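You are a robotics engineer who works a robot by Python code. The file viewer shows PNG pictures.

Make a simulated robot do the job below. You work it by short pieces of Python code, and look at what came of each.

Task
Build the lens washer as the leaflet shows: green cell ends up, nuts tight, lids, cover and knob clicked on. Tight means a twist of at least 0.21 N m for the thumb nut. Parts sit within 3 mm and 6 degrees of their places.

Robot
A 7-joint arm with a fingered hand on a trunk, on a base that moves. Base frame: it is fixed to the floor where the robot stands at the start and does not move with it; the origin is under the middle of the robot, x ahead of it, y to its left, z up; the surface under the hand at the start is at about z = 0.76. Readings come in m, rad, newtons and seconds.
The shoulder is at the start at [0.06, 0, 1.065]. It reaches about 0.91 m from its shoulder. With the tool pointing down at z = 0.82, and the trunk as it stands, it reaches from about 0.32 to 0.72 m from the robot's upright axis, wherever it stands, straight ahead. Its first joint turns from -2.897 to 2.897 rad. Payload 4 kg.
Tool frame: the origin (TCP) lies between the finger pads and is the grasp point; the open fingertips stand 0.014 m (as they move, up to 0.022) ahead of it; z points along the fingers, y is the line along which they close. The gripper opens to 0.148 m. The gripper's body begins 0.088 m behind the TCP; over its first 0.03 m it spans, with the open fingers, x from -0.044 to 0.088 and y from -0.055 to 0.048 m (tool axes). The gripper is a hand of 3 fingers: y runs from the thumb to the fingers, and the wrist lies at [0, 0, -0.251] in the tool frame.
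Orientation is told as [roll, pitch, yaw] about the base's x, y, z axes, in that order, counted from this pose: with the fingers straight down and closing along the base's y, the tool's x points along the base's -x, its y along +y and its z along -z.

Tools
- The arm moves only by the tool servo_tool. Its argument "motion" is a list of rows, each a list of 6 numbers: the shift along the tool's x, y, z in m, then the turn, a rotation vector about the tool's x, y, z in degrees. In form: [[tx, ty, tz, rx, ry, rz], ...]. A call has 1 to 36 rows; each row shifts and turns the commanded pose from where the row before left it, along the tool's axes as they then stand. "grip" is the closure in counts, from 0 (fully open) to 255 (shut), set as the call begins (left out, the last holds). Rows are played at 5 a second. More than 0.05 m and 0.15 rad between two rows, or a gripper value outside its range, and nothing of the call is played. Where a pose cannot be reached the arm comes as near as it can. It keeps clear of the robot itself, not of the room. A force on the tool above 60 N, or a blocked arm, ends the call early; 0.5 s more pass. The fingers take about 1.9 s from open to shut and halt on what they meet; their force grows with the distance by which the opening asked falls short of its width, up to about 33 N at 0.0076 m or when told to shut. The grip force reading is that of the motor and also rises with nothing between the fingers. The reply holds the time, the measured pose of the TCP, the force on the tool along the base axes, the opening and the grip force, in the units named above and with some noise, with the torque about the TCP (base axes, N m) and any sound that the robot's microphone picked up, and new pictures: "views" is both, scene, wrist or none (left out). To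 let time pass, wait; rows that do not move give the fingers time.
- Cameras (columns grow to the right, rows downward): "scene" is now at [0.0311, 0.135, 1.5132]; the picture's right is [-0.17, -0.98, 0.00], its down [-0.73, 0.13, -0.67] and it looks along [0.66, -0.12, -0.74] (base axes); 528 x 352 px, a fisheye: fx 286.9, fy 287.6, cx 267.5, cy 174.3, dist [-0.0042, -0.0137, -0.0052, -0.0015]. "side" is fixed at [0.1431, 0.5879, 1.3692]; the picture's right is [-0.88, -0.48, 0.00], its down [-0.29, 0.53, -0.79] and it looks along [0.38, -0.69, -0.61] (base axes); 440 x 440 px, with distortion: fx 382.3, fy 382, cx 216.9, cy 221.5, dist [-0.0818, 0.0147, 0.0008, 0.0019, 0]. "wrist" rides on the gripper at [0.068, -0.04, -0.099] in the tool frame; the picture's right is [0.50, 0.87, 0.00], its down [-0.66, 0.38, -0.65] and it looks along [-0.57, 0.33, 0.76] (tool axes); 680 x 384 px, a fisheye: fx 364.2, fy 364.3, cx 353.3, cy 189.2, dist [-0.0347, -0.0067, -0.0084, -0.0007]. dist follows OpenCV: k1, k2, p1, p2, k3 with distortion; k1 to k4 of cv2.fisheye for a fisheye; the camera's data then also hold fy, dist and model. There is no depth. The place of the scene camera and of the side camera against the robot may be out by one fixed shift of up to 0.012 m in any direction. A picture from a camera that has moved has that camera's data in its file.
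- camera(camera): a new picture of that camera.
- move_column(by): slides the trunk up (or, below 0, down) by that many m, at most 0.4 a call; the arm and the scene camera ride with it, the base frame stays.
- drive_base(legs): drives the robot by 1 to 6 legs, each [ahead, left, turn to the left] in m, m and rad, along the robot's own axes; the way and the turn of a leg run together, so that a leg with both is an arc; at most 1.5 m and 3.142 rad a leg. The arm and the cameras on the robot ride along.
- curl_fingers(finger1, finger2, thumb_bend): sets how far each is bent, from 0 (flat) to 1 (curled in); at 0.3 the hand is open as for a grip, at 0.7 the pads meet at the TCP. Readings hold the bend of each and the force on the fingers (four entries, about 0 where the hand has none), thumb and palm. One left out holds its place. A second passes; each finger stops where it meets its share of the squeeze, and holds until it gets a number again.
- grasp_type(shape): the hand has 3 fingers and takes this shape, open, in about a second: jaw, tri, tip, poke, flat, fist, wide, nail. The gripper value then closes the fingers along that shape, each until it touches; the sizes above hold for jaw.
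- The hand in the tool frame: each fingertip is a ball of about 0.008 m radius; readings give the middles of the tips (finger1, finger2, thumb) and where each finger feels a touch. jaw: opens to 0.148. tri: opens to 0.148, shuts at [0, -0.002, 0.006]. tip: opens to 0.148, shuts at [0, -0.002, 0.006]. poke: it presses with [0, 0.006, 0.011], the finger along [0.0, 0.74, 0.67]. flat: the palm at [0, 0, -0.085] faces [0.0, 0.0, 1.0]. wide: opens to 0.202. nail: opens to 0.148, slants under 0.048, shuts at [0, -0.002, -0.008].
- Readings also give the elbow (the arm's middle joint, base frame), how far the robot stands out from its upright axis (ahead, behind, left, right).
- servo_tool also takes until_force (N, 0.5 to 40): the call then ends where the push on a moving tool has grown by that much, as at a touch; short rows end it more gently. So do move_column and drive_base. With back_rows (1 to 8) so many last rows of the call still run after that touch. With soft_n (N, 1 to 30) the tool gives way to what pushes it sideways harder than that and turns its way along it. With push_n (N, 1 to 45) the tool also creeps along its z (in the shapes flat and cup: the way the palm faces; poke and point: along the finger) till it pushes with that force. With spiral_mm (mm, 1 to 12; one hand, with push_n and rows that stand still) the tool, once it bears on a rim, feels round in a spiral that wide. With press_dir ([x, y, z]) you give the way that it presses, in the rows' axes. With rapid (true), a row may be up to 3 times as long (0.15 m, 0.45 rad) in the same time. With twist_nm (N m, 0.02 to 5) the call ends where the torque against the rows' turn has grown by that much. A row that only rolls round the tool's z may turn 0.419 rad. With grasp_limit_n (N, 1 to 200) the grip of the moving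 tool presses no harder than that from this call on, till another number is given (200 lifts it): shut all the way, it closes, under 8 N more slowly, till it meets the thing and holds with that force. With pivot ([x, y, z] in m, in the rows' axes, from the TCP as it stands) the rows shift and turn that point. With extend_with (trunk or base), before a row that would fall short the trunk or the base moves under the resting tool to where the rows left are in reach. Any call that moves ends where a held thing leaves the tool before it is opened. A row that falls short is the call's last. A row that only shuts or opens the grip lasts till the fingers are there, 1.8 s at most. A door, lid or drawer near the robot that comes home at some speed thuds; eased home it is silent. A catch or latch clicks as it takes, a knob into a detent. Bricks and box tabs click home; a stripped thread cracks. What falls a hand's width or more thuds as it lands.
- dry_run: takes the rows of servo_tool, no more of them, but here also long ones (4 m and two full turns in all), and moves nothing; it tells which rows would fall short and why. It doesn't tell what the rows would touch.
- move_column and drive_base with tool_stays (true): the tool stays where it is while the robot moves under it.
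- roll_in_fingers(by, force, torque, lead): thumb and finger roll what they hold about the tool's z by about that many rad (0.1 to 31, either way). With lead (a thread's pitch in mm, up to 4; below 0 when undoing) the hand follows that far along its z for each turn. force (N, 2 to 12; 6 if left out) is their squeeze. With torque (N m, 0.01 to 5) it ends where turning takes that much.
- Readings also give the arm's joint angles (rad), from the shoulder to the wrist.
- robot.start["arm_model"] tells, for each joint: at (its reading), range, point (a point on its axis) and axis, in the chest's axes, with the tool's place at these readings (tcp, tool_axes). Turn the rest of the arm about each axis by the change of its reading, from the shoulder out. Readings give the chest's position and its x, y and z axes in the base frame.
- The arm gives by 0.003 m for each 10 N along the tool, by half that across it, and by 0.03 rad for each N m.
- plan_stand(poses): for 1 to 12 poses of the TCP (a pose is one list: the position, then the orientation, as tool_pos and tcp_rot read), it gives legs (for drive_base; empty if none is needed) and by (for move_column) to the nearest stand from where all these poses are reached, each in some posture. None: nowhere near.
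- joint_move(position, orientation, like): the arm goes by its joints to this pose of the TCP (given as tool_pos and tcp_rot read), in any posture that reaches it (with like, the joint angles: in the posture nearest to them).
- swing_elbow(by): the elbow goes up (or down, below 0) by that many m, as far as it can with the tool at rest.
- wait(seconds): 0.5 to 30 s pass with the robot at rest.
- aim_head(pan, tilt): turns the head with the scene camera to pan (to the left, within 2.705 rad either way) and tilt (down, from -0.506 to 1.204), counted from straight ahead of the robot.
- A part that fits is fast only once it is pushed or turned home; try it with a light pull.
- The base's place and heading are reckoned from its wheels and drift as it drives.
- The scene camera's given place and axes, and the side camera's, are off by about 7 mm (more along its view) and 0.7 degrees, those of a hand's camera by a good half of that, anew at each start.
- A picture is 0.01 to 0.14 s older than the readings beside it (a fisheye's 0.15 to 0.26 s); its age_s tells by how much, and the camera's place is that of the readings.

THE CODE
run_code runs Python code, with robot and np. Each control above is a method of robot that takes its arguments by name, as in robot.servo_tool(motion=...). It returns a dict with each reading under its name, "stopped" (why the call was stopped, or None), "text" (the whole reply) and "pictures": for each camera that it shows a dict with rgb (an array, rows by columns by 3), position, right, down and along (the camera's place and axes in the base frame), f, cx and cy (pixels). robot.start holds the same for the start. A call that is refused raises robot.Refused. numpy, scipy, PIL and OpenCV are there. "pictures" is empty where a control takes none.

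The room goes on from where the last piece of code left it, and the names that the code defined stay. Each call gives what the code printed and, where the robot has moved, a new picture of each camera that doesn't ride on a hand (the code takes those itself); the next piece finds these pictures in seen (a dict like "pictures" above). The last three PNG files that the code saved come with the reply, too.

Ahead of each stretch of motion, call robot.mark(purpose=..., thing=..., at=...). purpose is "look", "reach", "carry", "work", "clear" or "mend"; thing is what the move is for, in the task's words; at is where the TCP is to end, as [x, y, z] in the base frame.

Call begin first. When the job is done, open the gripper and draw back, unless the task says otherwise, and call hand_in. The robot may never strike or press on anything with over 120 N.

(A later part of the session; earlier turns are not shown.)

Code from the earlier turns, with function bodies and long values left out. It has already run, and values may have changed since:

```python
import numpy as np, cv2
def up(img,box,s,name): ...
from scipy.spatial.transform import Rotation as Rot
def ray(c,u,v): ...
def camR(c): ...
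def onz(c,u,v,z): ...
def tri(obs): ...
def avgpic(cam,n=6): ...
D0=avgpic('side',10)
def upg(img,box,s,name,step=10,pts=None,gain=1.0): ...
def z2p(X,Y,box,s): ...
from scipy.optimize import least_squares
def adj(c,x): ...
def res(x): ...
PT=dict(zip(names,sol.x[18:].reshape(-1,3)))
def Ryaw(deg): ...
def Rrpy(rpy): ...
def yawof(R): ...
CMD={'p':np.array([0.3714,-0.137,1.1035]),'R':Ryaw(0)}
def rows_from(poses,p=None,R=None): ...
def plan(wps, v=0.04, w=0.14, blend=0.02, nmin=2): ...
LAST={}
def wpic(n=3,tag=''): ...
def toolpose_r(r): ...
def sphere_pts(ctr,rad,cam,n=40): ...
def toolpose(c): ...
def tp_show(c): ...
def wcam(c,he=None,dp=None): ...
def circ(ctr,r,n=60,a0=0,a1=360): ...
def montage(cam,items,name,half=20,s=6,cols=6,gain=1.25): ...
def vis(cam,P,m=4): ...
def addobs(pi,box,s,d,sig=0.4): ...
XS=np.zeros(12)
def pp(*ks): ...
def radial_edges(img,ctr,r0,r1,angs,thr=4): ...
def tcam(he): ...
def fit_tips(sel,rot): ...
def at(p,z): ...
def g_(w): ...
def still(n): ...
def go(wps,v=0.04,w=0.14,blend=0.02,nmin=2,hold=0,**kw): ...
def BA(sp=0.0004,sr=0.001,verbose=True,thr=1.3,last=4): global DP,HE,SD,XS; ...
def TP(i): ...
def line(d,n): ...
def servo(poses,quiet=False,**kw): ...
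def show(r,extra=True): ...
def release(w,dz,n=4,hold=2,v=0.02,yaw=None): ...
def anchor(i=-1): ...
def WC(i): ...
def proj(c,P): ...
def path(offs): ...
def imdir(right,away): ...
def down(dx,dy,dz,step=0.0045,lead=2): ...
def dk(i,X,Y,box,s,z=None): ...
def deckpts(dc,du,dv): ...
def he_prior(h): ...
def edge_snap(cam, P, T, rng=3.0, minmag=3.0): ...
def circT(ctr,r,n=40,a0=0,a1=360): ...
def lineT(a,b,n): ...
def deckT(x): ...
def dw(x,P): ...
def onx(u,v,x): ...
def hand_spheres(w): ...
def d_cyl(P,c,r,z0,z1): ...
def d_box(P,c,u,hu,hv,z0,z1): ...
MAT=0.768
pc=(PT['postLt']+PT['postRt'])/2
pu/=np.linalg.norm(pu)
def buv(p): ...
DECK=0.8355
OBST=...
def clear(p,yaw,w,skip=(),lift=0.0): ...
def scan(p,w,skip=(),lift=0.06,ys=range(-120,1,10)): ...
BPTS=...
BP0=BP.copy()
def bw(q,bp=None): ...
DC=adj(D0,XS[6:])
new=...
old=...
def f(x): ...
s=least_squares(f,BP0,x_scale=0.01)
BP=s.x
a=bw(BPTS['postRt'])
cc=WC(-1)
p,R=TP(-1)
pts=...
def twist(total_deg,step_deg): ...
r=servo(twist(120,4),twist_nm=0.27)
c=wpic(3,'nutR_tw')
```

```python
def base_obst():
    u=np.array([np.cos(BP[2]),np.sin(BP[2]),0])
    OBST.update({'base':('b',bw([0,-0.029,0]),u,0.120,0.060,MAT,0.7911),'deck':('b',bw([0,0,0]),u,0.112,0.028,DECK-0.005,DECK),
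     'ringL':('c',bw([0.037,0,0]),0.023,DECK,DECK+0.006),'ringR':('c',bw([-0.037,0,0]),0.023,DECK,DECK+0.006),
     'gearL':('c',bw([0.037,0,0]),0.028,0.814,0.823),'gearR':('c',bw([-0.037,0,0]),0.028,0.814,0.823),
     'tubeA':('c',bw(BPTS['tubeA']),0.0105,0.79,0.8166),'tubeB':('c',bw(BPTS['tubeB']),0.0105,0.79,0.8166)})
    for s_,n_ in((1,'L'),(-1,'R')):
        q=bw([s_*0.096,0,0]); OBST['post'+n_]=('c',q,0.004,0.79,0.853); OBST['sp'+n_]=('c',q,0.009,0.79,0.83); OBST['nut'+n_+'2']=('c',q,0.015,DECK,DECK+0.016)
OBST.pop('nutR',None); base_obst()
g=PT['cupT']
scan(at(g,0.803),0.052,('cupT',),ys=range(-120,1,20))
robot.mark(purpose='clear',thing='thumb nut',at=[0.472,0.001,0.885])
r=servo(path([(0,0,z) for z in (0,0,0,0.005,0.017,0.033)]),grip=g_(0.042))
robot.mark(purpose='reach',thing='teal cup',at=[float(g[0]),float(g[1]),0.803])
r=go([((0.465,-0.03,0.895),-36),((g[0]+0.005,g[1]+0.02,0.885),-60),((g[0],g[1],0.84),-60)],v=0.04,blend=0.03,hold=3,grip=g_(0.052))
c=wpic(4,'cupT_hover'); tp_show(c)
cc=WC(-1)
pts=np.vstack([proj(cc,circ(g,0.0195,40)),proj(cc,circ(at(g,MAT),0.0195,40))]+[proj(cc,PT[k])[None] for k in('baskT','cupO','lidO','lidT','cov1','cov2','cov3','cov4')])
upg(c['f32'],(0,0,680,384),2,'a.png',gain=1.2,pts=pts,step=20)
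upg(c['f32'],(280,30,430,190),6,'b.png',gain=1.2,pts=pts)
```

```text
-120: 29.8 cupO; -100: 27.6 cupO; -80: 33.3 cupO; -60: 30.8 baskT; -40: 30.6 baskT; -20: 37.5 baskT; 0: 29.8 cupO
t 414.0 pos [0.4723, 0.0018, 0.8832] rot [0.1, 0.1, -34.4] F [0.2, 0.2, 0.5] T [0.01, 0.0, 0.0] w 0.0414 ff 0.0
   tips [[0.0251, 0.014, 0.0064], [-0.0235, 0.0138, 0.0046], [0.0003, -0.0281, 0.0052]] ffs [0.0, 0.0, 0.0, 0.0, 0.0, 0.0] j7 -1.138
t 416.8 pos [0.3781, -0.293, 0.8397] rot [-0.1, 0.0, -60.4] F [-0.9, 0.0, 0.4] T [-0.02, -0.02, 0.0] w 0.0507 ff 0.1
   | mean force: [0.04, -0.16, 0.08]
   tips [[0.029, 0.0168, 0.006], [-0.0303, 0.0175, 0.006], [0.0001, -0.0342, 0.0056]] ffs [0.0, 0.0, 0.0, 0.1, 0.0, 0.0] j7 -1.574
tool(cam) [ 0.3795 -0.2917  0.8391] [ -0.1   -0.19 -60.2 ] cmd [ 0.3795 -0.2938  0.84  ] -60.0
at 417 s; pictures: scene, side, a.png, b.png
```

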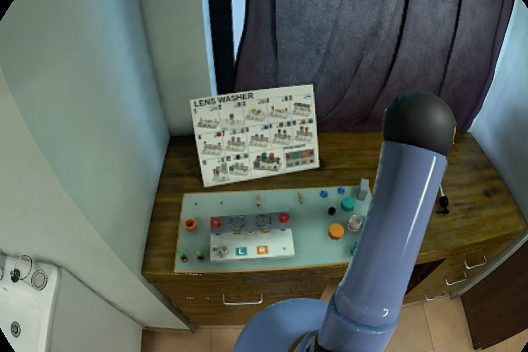

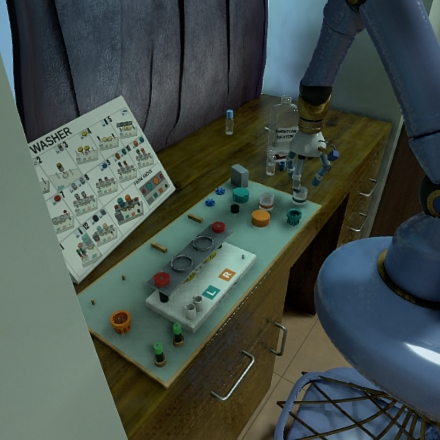

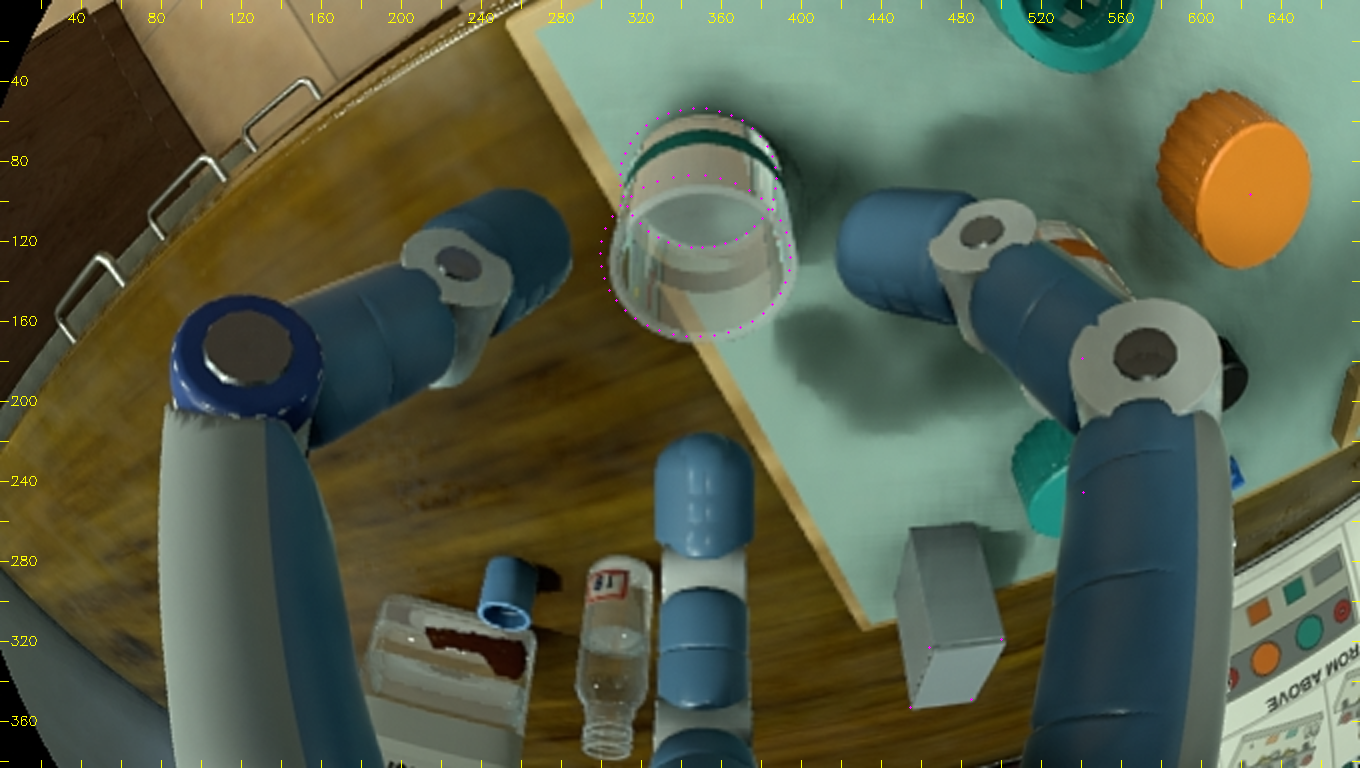

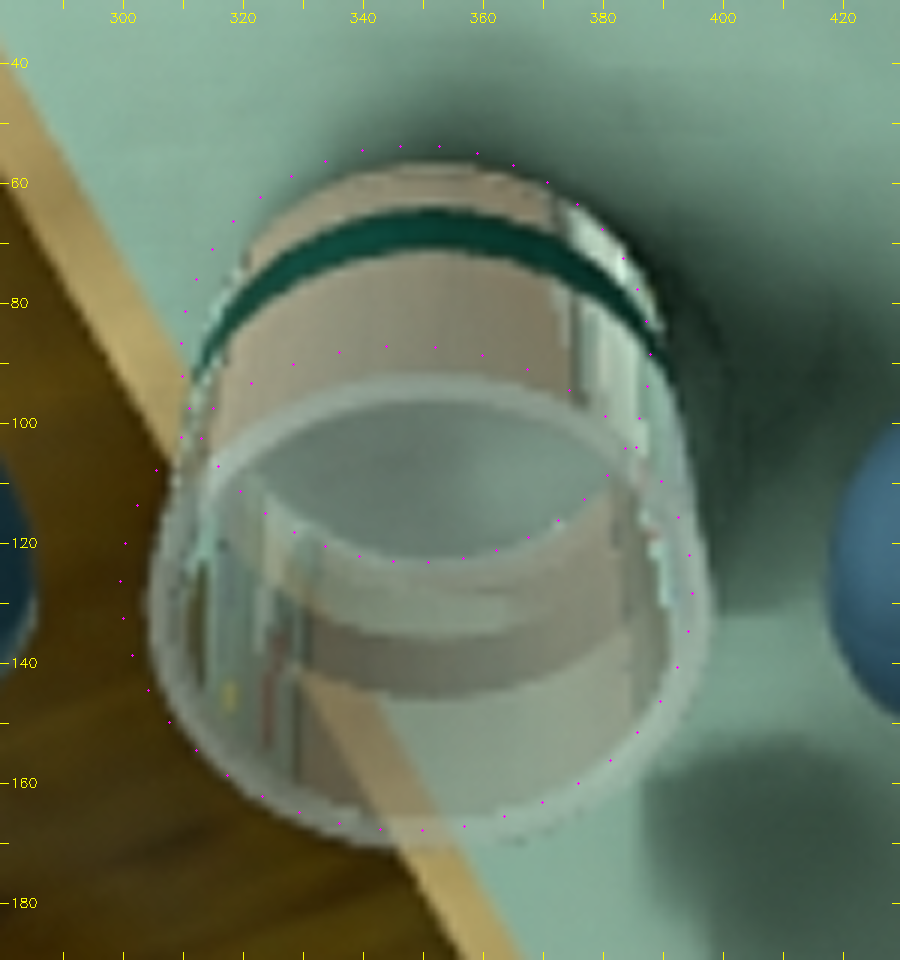

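```python
def shifted(i,P,dU,dV,s,z=None):
    c=WC(i); q=proj(c,P)+np.array([dU,dV])/s; return onz(c,q[0],q[1],P[2] if z is None else z)
g=shifted(-1,PT['cupT'],23.5,23,6,0.8075); print(g)
anchor()
r=go([((g[0],g[1],0.825),-60),((g[0],g[1],0.804),-60)],v=0.01,blend=0.008,hold=1)
r=servo(still(3),grip=g_(0.025),grasp_limit_n=10)
ok=0.032<r['gripper_width']<0.042
a=bw([0.037,0,DECK+0.006]); print(a)
if ok:
    robot.mark(purpose='carry',thing='teal cup',at=[float(a[0]),float(a[1]),0.872])
    r=go([((g[0],g[1],0.905),-58),((a[0],a[1],0.912),-35),((a[0],a[1],0.888),-35)],v=0.04,blend=0.04,hold=3)
c=wpic(4,'cupT_hov2'); tp_show(c)
cc=WC(-1); p,R=TP(-1)
pts=np.vstack([proj(cc,circ(a,0.0198,40)),proj(cc,circ(a,0.0228,40)),proj(cc,circ(p+R@[0,0,-0.0045],0.0193,24)),proj(cc,circ(p+R@[0,0,0.035],0.0193,24))]+[proj(cc,bw(BPTS[k]))[None] for k in BPTS])
upg(c['f32'],(0,0,680,384),2,'a.png',gain=1.2,pts=pts,step=20)
upg(c['f32'],(270,50,440,240),6,'b.png',gain=1.3,pts=pts)
D=avgpic('side',3); upg(D['f32'],(140,205,220,285),10,'c.png',gain=1.3)
```

```text
[ 0.38131238 -0.29300156  0.8075    ]
t 418.4 pos [0.3783, -0.2952, 0.8043] rot [-0.1, 0.0, -60.4] F [0.1, 0.4, -0.4] T [-0.04, 0.02, 0.03] w 0.0507 ff 0.0
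   tips [[0.029, 0.0168, 0.006], [-0.0303, 0.0175, 0.006], [0.0001, -0.0342, 0.0056]] ffs [0.0, 0.1, 0.0, 0.0, 0.0, 0.1] j7 -1.606
t 419.6 pos [0.3783, -0.2952, 0.8044] rot [-0.1, 0.0, -60.4] F [0.1, -0.1, 0.4] T [0.0, -0.01, -0.01] w 0.0346 ff 10.3
   | mean force: [-0.04, 0.15, 0.25]
   | touch: [[0.0159, 0.0084, 0.0058], [-0.0153, 0.0086, 0.0047], [0.0, -0.0176, 0.0055]]
   tips [[0.021, 0.0116, 0.0052], [-0.0208, 0.0124, 0.0047], [0.0005, -0.0231, 0.0051]] ffs [8.5, 8.2, 0.0, 0.0, 8.0, 0.1] j7 -1.606
[0.4807685  0.13462039 0.8415    ]
t 423.5 pos [0.4793, 0.1301, 0.8874] rot [-0.1, 0.0, -35.3] F [0.5, -0.1, -0.3] T [0.02, -0.02, 0.02] w 0.0344 ff 10.1
   | mean force: [0.34, -0.01, -0.63]
   | touch: [[0.0157, 0.0095, 0.0051], [-0.0158, 0.0089, 0.0046], [0.0002, -0.0176, 0.0047]]
   tips [[0.0213, 0.0109, 0.0048], [-0.0208, 0.0124, 0.0047], [0.0005, -0.0231, 0.0051]] ffs [9.0, 8.2, 0.1, 0.0, 8.4, 0.1] j7 -0.77
tool(cam) [0.4792 0.1316 0.8873] [ -0.14  -0.06 -35.22] cmd [0.4808 0.1346 0.888 ] -35.0
at 424 s; pictures: scene, side, a.png, b.png, c.png
```

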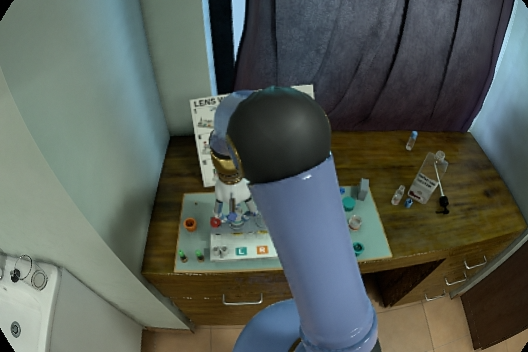

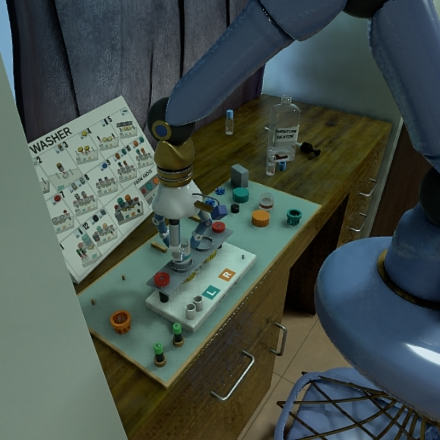

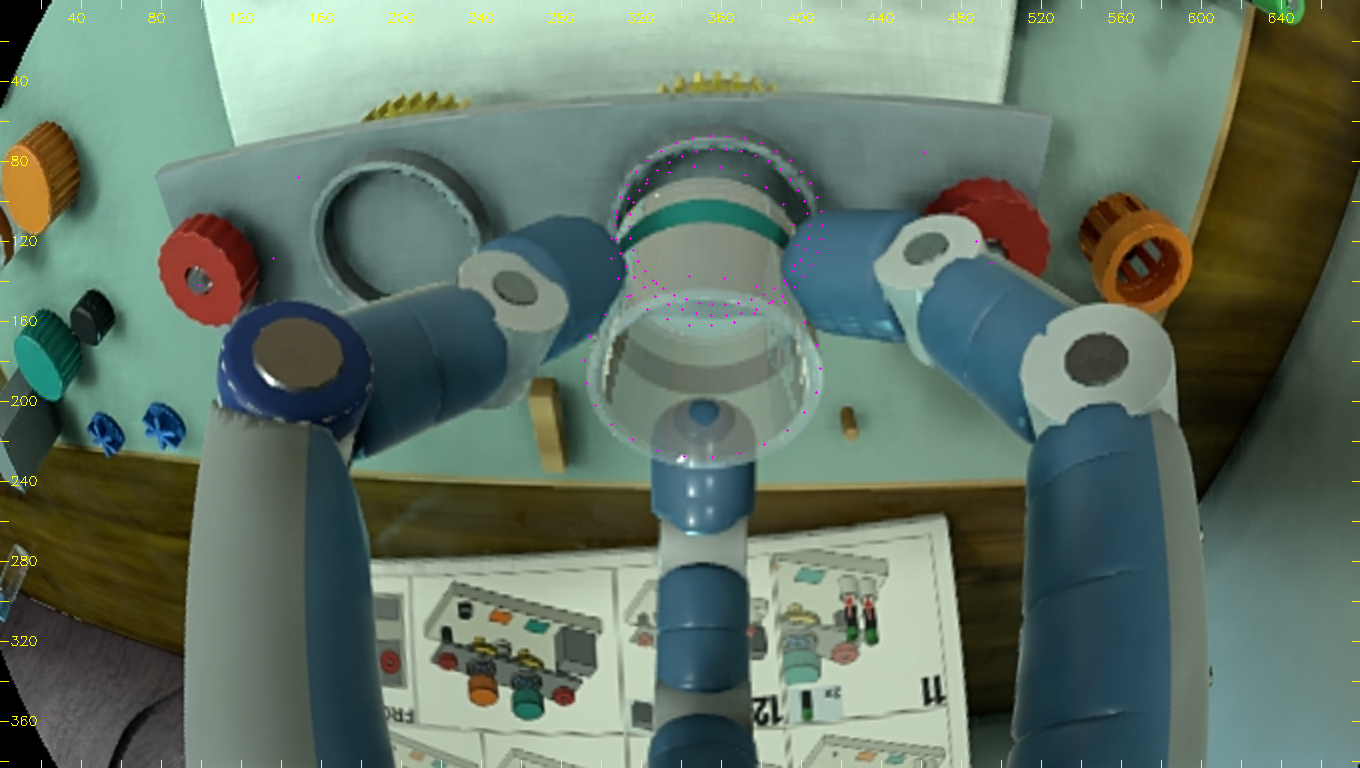

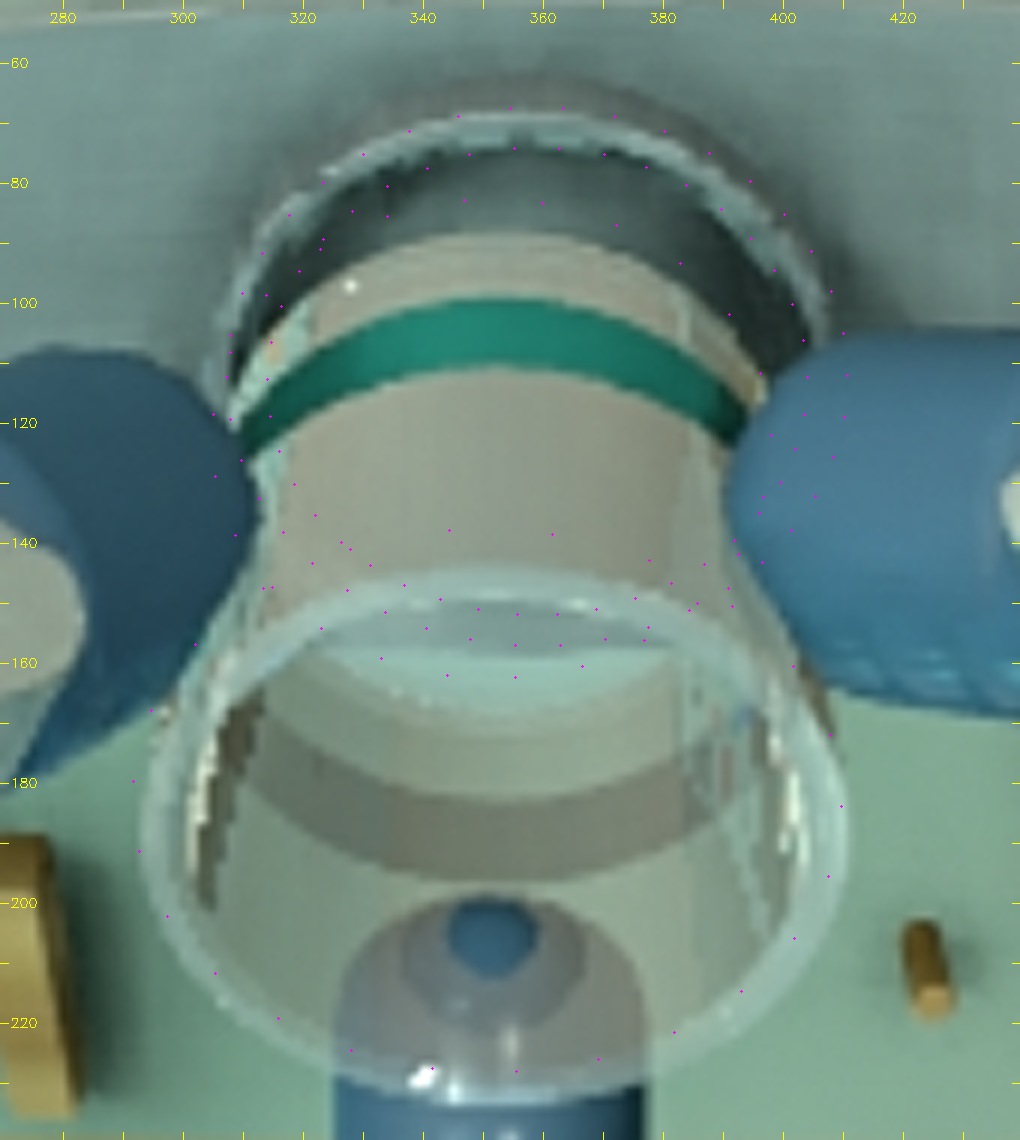

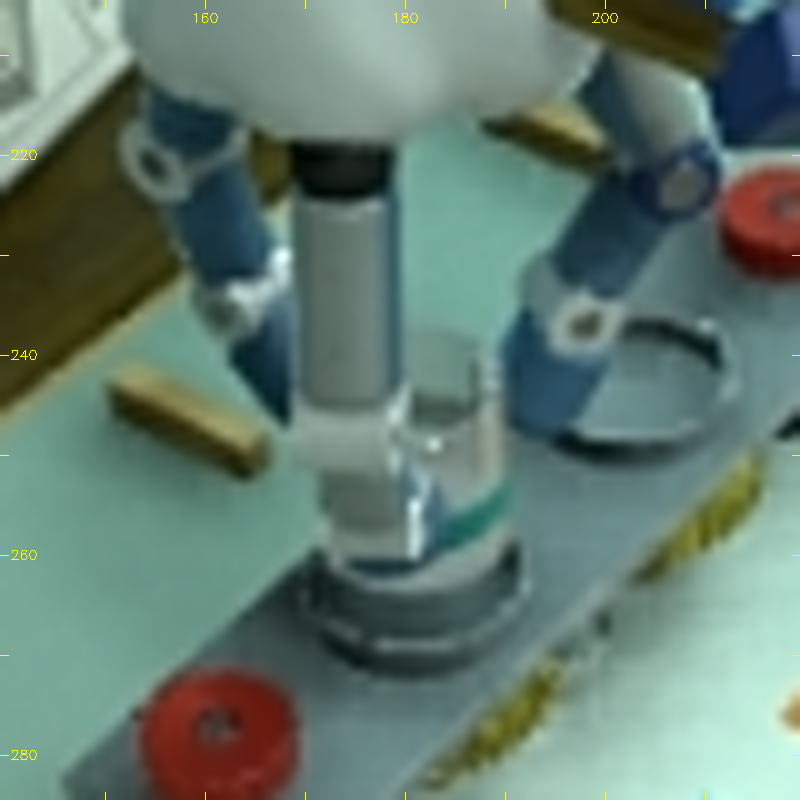

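```python
anchor(); d=imdir(0.0013,-0.0007)
r=servo(down(d[0],d[1],-0.021,step=0.003,lead=1),until_force=4)
c=wpic(3,'cupT_in'); tp_show(c)
upg(c['f32'],(270,50,440,240),5,'b.png',gain=1.3)
D=avgpic('side',3); upg(D['f32'],(140,205,220,285),8,'c.png',gain=1.3)
```

```text
t 425.5 pos [0.48, 0.132, 0.8732] rot [-0.1, 0.0, -35.3] F [0.6, -0.2, -0.8] T [-0.01, 0.0, 0.01] w 0.0343 ff 9.9
   | touch: [[0.0155, 0.0095, 0.0047], [-0.0168, 0.0087, 0.0053], [0.0002, -0.018, 0.0051]]
   | stopped in row 8: the force on the tool changed by as much as was asked; the commanded pose now lies on the row's line, as far along as the tool got
   tips [[0.0213, 0.0109, 0.0048], [-0.0205, 0.0111, 0.0048], [-0.0001, -0.0243, 0.005]] ffs [8.7, 8.2, 0.0, 0.0, 9.0, 0.1] j7 -0.785
tool(cam) [0.4801 0.1328 0.8742] [ -0.14  -0.11 -35.37] cmd [0.4786 0.1329 0.8732] -35.0
at 426 s; pictures: scene, side, b.png, c.png
```

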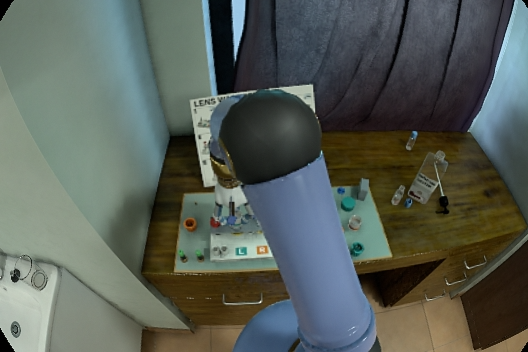

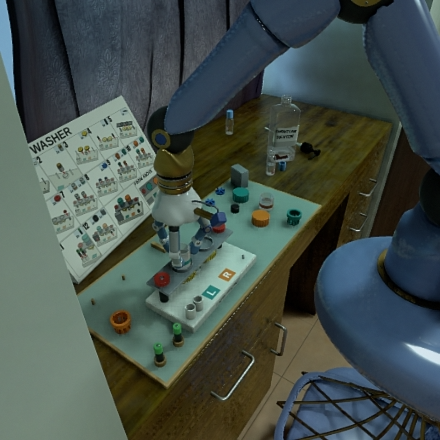

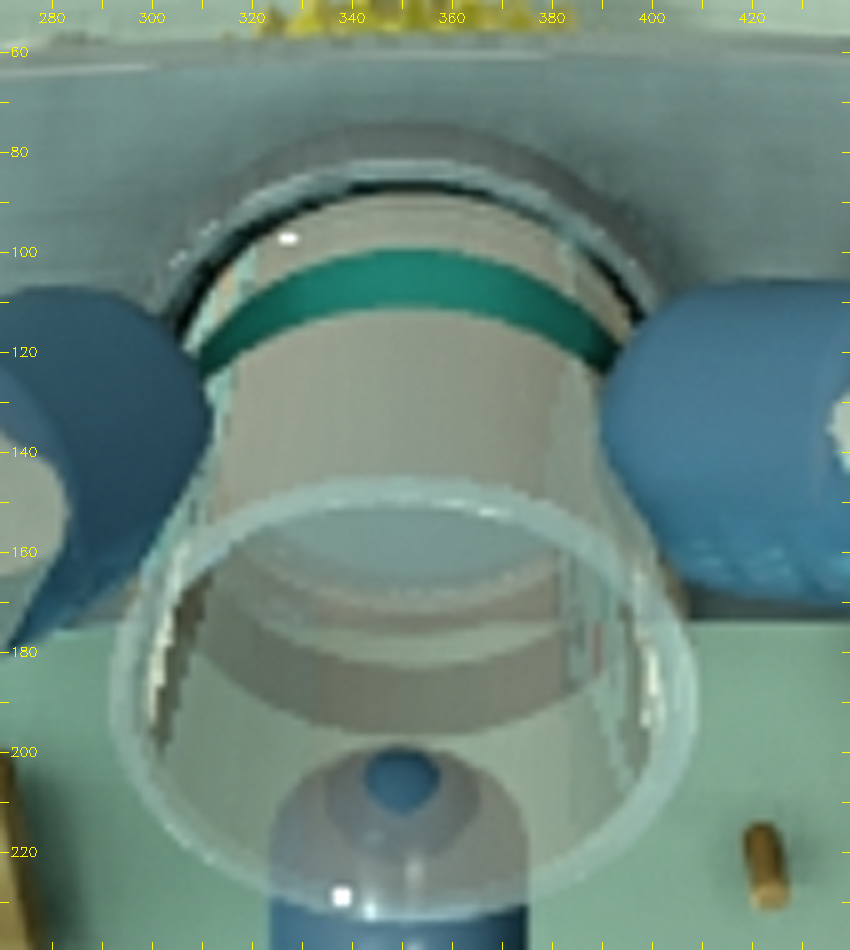

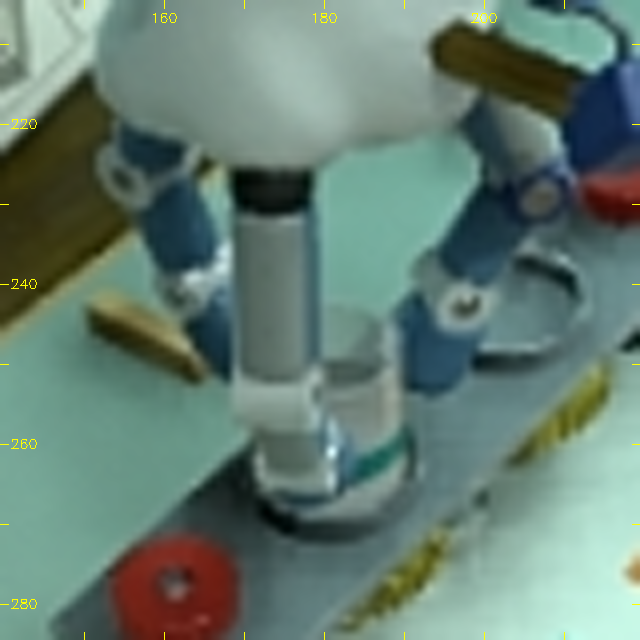

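```python
d=imdir(-0.0002,-0.001)
r=servo(down(d[0],d[1],-0.010,step=0.002,lead=1),until_force=4)
c=wpic(3,'cupT_in2'); tp_show(c)
upg(c['f32'],(270,50,440,240),5,'b.png',gain=1.3)
```

```text
t 427.3 pos [0.4794, 0.1333, 0.8696] rot [-0.1, 0.0, -35.3] F [-0.4, -1.0, 1.4] T [-0.01, 0.0, -0.01] w 0.0343 ff 9.6
   | touch: [[0.0156, 0.0095, 0.0061], [-0.0179, 0.0089, 0.0052], [-0.0006, -0.018, 0.0048]]
   | stopped in row 6: the force on the tool changed by as much as was asked; the commanded pose now lies on the row's line, as far along as the tool got
   tips [[0.0213, 0.0109, 0.0048], [-0.0205, 0.0111, 0.0048], [-0.0001, -0.0243, 0.005]] ffs [8.7, 8.6, 0.1, 0.0, 9.4, 0.0] j7 -0.787
tool(cam) [0.4787 0.1339 0.8701] [-1.700e-01 -1.000e-02 -3.517e+01] cmd [0.4776 0.1328 0.8696] -35.0
at 427 s; pictures: scene, side, b.png
```

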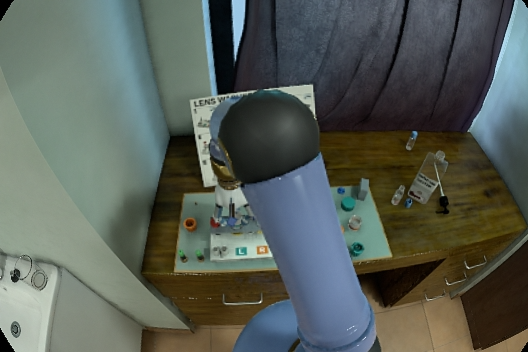

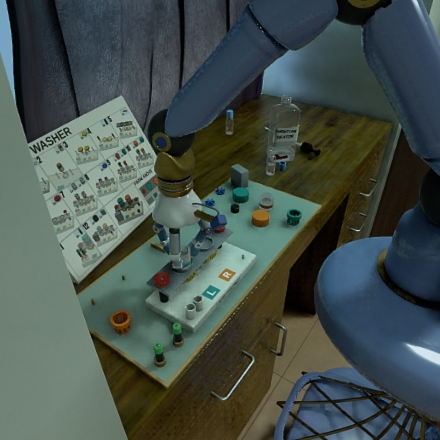

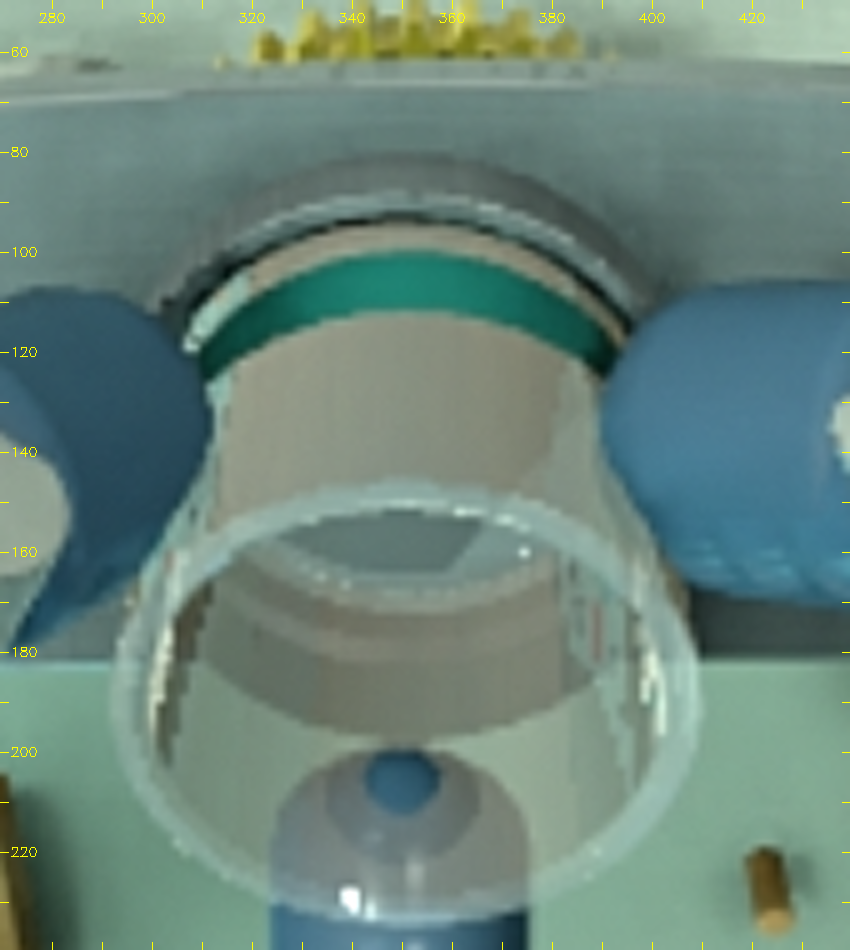

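```python
OBST['cupT']=('c',bw([0.037,0,0]),0.0195,DECK,DECK+0.040)
g=at(PT['cupO'],0.808); print(g)
scan(at(g,0.804),0.052,('cupO',),ys=range(-120,1,10))
scan(bw([-0.037,0,0.870]),0.050,('ringR',),ys=range(-120,1,10))
robot.mark(purpose='clear',thing='teal cup',at=[0.479,0.133,0.905])
r=servo(path([(0,0,z) for z in (0,0,0,0.005,0.018,0.035)]),grip=g_(0.051))
robot.mark(purpose='reach',thing='orange cup',at=[float(g[0]),float(g[1]),0.804])
r=go([((0.477,0.10,0.912),-35),((g[0],g[1]+0.02,0.89),-100+60),((g[0],g[1],0.84),-40)],v=0.045,blend=0.03,hold=3)
c=wpic(4,'cupO_hover'); tp_show(c)
cc=WC(-1)
pts=np.vstack([proj(cc,circ(g,0.0193,40)),proj(cc,circ(at(g,MAT),0.0193,40)),proj(cc,g)[None]]+[proj(cc,PT[k])[None] for k in('baskT','knob','lidO','lidT','cov1','cov2','cov3','cov4','impA','impB')])
upg(c['f32'],(0,0,680,384),2,'a.png',gain=1.2,pts=pts,step=20)
upg(c['f32'],(280,30,430,190),6,'b.png',gain=1.2,pts=pts)
```

```text
[ 0.44845693 -0.2232783   0.808     ]
-120: 19.3 lidO; -110: 23.8 baskT; -100: 20.8 lidO; -90: 15.2 lidO; -80: 10.2 lidO; -70: 6.3 lidO; -60: 3.7 lidO; -50: 2.7 lidO; -40: 3.3 lidO; -30: 5.4 lidO; -20: 9.0 lidO; -10: 13.8 lidO; 0: 19.3 lidO
-120: 7.7 nutR2; -110: 9.0 nutR2; -100: 11.7 nutR2; -90: 12.3 cupT; -80: 8.1 cupT; -70: 5.9 cupT; -60: 5.7 cupT; -50: 7.7 cupT; -40: 11.7 cupT; -30: 12.1 nutR2; -20: 9.2 nutR2; -10: 7.8 nutR2; 0: 7.7 nutR2
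t 429.8 pos [0.4789, 0.1348, 0.9045] rot [-0.1, 0.0, -35.3] F [-0.3, 0.7, 0.2] T [0.05, -0.01, -0.01] w 0.0519 ff 0.1
   tips [[0.0281, 0.0149, 0.0052], [-0.0297, 0.0155, 0.0056], [0.0002, -0.0333, 0.0065]] ffs [0.1, 0.1, 0.0, 0.0, 0.0, 0.0] j7 -0.764
t 432.6 pos [0.4456, -0.2212, 0.8389] rot [0.2, 0.3, -40.5] F [-0.5, 1.0, 0.9] T [-0.03, 0.0, -0.01] w 0.0519 ff 0.0
   | mean force: [0.13, 0.06, 0.09]
   tips [[0.0287, 0.0167, 0.0038], [-0.0297, 0.0155, 0.0056], [0.0002, -0.0333, 0.0065]] ffs [0.0, 0.0, 0.0, 0.1, 0.0, 0.0] j7 -1.611
tool(cam) [ 0.4452 -0.2204  0.8397] [  0.07   0.37 -40.5 ] cmd [ 0.4485 -0.2233  0.84  ] -40.0
at 433 s; pictures: scene, side, a.png, b.png
```

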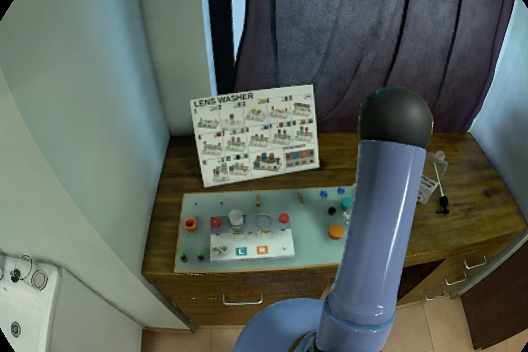

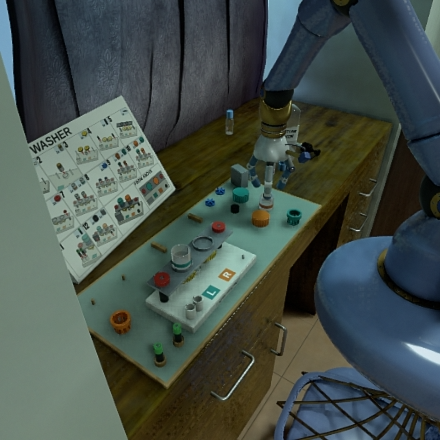

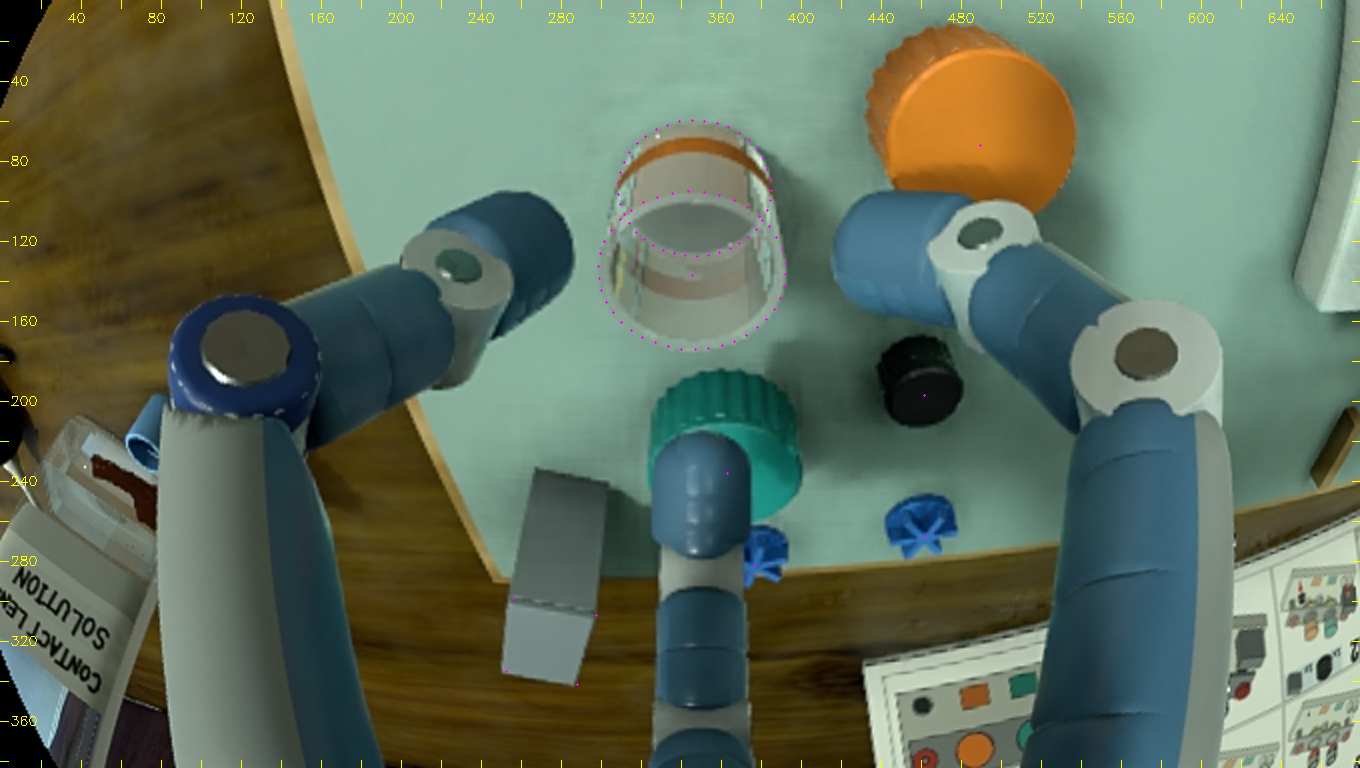

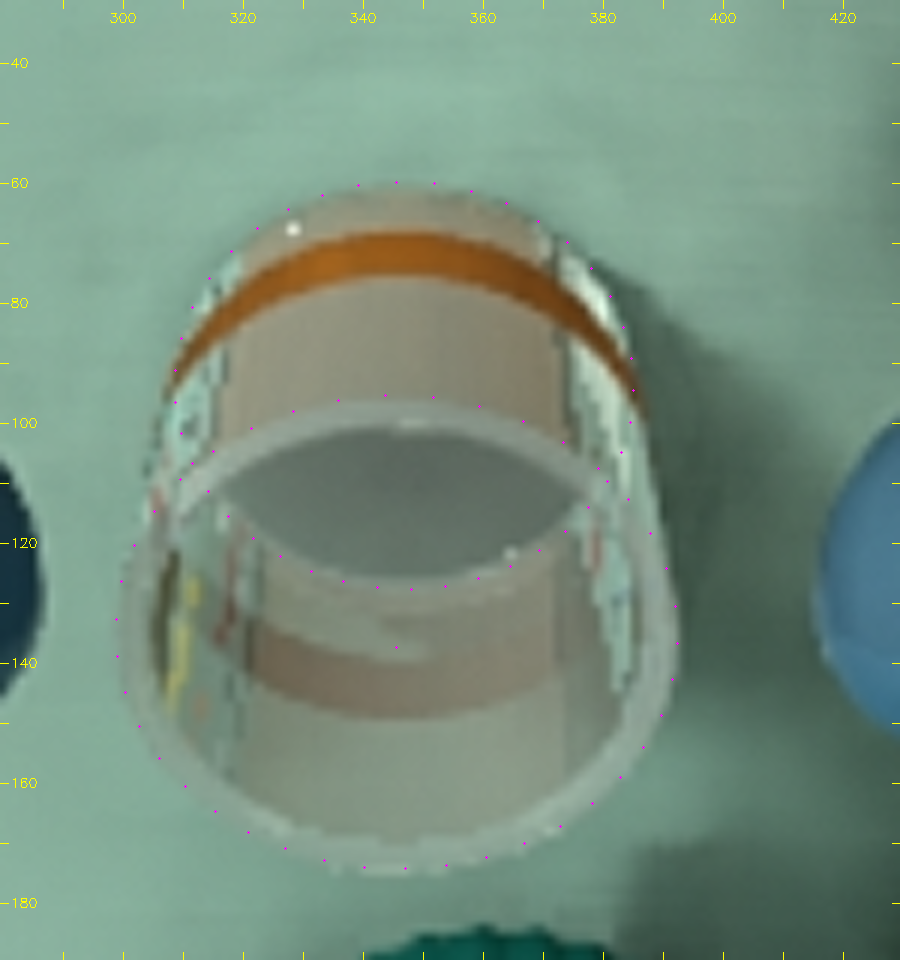

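```python
g=shifted(-1,g,1,5,6); anchor()
r=go([((g[0],g[1],0.824),-20),((g[0],g[1],0.804),-18)],v=0.012,blend=0.008,hold=1)
r=servo(still(3),grip=g_(0.025),grasp_limit_n=10); zpick=r['tool_pos'][2]
ok=0.032<r['gripper_width']<0.042
a=bw([-0.037,0,DECK+0.006]); print(a)
if ok:
    robot.mark(purpose='carry',thing='orange cup',at=[float(a[0]),float(a[1]),0.870])
    r=go([((g[0],g[1],0.905),-20),((a[0],a[1],0.908),-35),((a[0],a[1],0.883),-35)],v=0.035,blend=0.035,hold=3)
c=wpic(4,'cupO_hov2'); tp_show(c)
cc=WC(-1); p,R=TP(-1)
pts=np.vstack([proj(cc,circ(a,0.0198,40)),proj(cc,circ(p+R@[0,0,-0.0055],0.0193,24)),proj(cc,circ(p+R@[0,0,0.0345],0.0193,24))])
upg(c['f32'],(270,50,440,240),6,'b.png',gain=1.3,pts=pts)
D=avgpic('side',3); upg(D['f32'],(160,190,240,270),10,'c.png',gain=1.3)
```

```text
t 434.3 pos [0.4524, -0.2261, 0.8029] rot [0.2, 0.2, -18.5] F [0.3, 0.2, 0.2] T [0.01, -0.02, 0.02] w 0.0519 ff 0.1
   tips [[0.0287, 0.0167, 0.0038], [-0.0297, 0.0155, 0.0056], [0.0002, -0.0333, 0.0065]] ffs [0.0, 0.0, 0.0, 0.0, 0.1, 0.0] j7 -1.955
t 435.8 pos [0.4523, -0.226, 0.803] rot [0.2, 0.2, -18.6] F [0.2, 0.0, 0.1] T [-0.01, 0.01, 0.01] w 0.0358 ff 9.7
   | mean force: [-0.05, 0.12, -0.03]
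   | touch: [[0.0159, 0.011, 0.0053], [-0.0159, 0.0092, 0.0048], [0.0002, -0.0186, 0.0049]]
   tips [[0.0209, 0.0117, 0.0054], [-0.0201, 0.0119, 0.005], [0.0004, -0.0243, 0.0053]] ffs [7.8, 7.4, 0.0, 0.0, 7.2, 0.1] j7 -1.955
[0.47510513 0.06083742 0.8415    ]
t 439.3 pos [0.4788, 0.0575, 0.8844] rot [0.2, -0.1, -35.5] F [0.0, -0.2, 0.0] T [-0.03, -0.01, 0.02] w 0.0358 ff 10.0
   | mean force: [0.25, 0.14, -0.38]
   | touch: [[0.0162, 0.0086, 0.0054], [-0.0164, 0.009, 0.0049], [0.0003, -0.0186, 0.0051]]
   tips [[0.0209, 0.0117, 0.0054], [-0.0204, 0.0113, 0.0049], [0.0004, -0.0243, 0.0053]] ffs [7.8, 8.4, 0.1, 0.1, 7.5, 0.0] j7 -0.939
tool(cam) [0.4794 0.0601 0.8834] [  0.24  -0.11 -35.47] cmd [0.4751 0.0608 0.883 ] -35.0
at 439 s; pictures: scene, side, b.png, c.png
```

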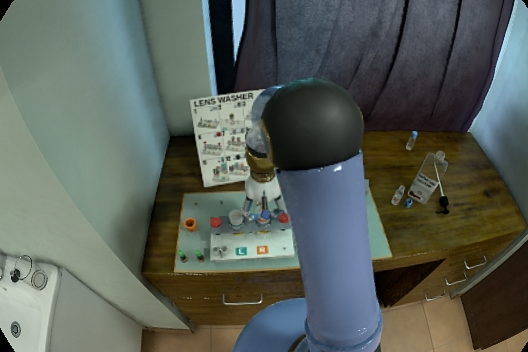

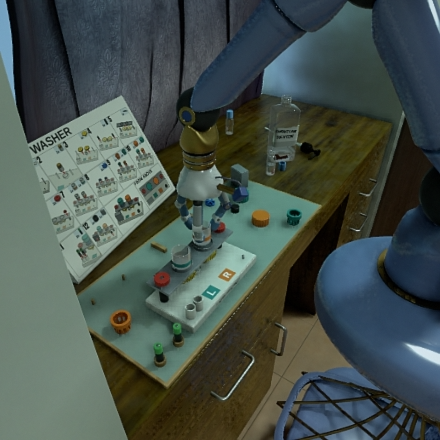

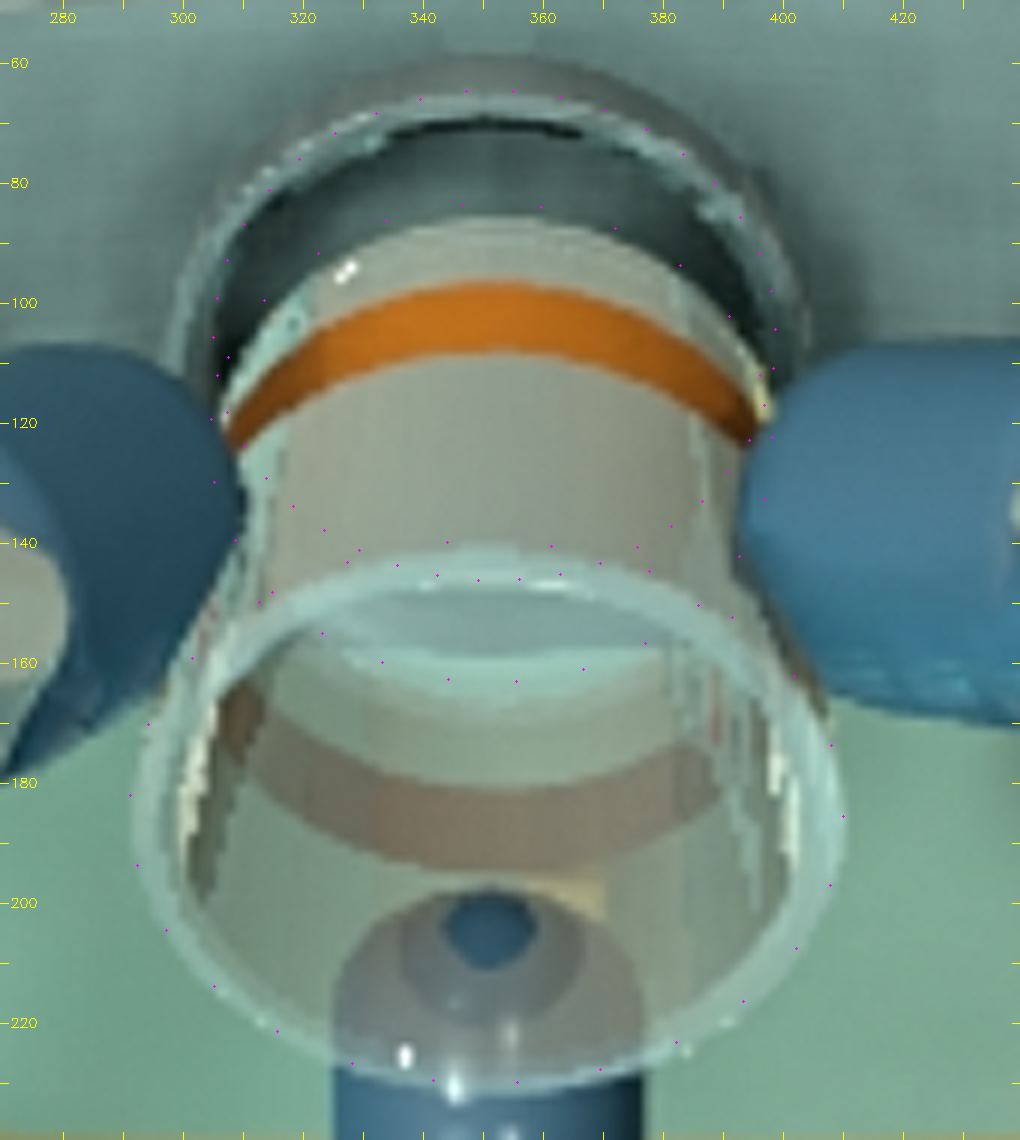

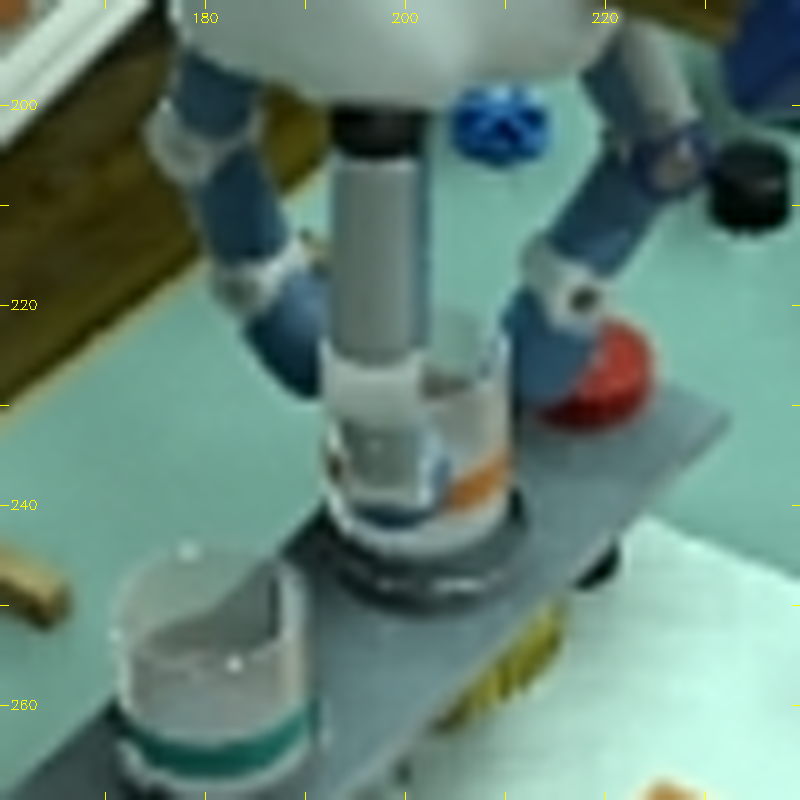

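```python
CMD['R']=Rot.from_euler('z',-0.38,degrees=True).as_matrix()@CMD['R']
anchor(); d=imdir(-0.0006,-0.0031)
r=servo(down(d[0],d[1],-0.018,step=0.003,lead=2),until_force=4)
c=wpic(3,'cupO_in'); tp_show(c)
upg(c['f32'],(270,50,440,240),5,'b.png',gain=1.3)
```

```text
t 441.5 pos [0.477, 0.0582, 0.8693] rot [0.2, -0.1, -35.5] F [-0.4, 0.0, 1.3] T [-0.02, 0.02, 0.01] w 0.036 ff 10.3
   | touch: [[0.0162, 0.0091, 0.0048], [-0.0166, 0.0095, 0.0056], [0.0006, -0.0194, 0.0044]]
   | stopped in row 8: the force on the tool changed by as much as was asked; the commanded pose now lies on the row's line, as far along as the tool got
   tips [[0.0209, 0.0117, 0.0054], [-0.0204, 0.0113, 0.0049], [0.0004, -0.0243, 0.0053]] ffs [8.4, 8.6, 0.1, 0.0, 8.0, 0.1] j7 -0.946
tool(cam) [0.4764 0.0591 0.8709] [ 3.200e-01  2.000e-02 -3.545e+01] cmd [0.4763 0.0598 0.8693] -35.38
at 442 s; pictures: scene, side, b.png
```

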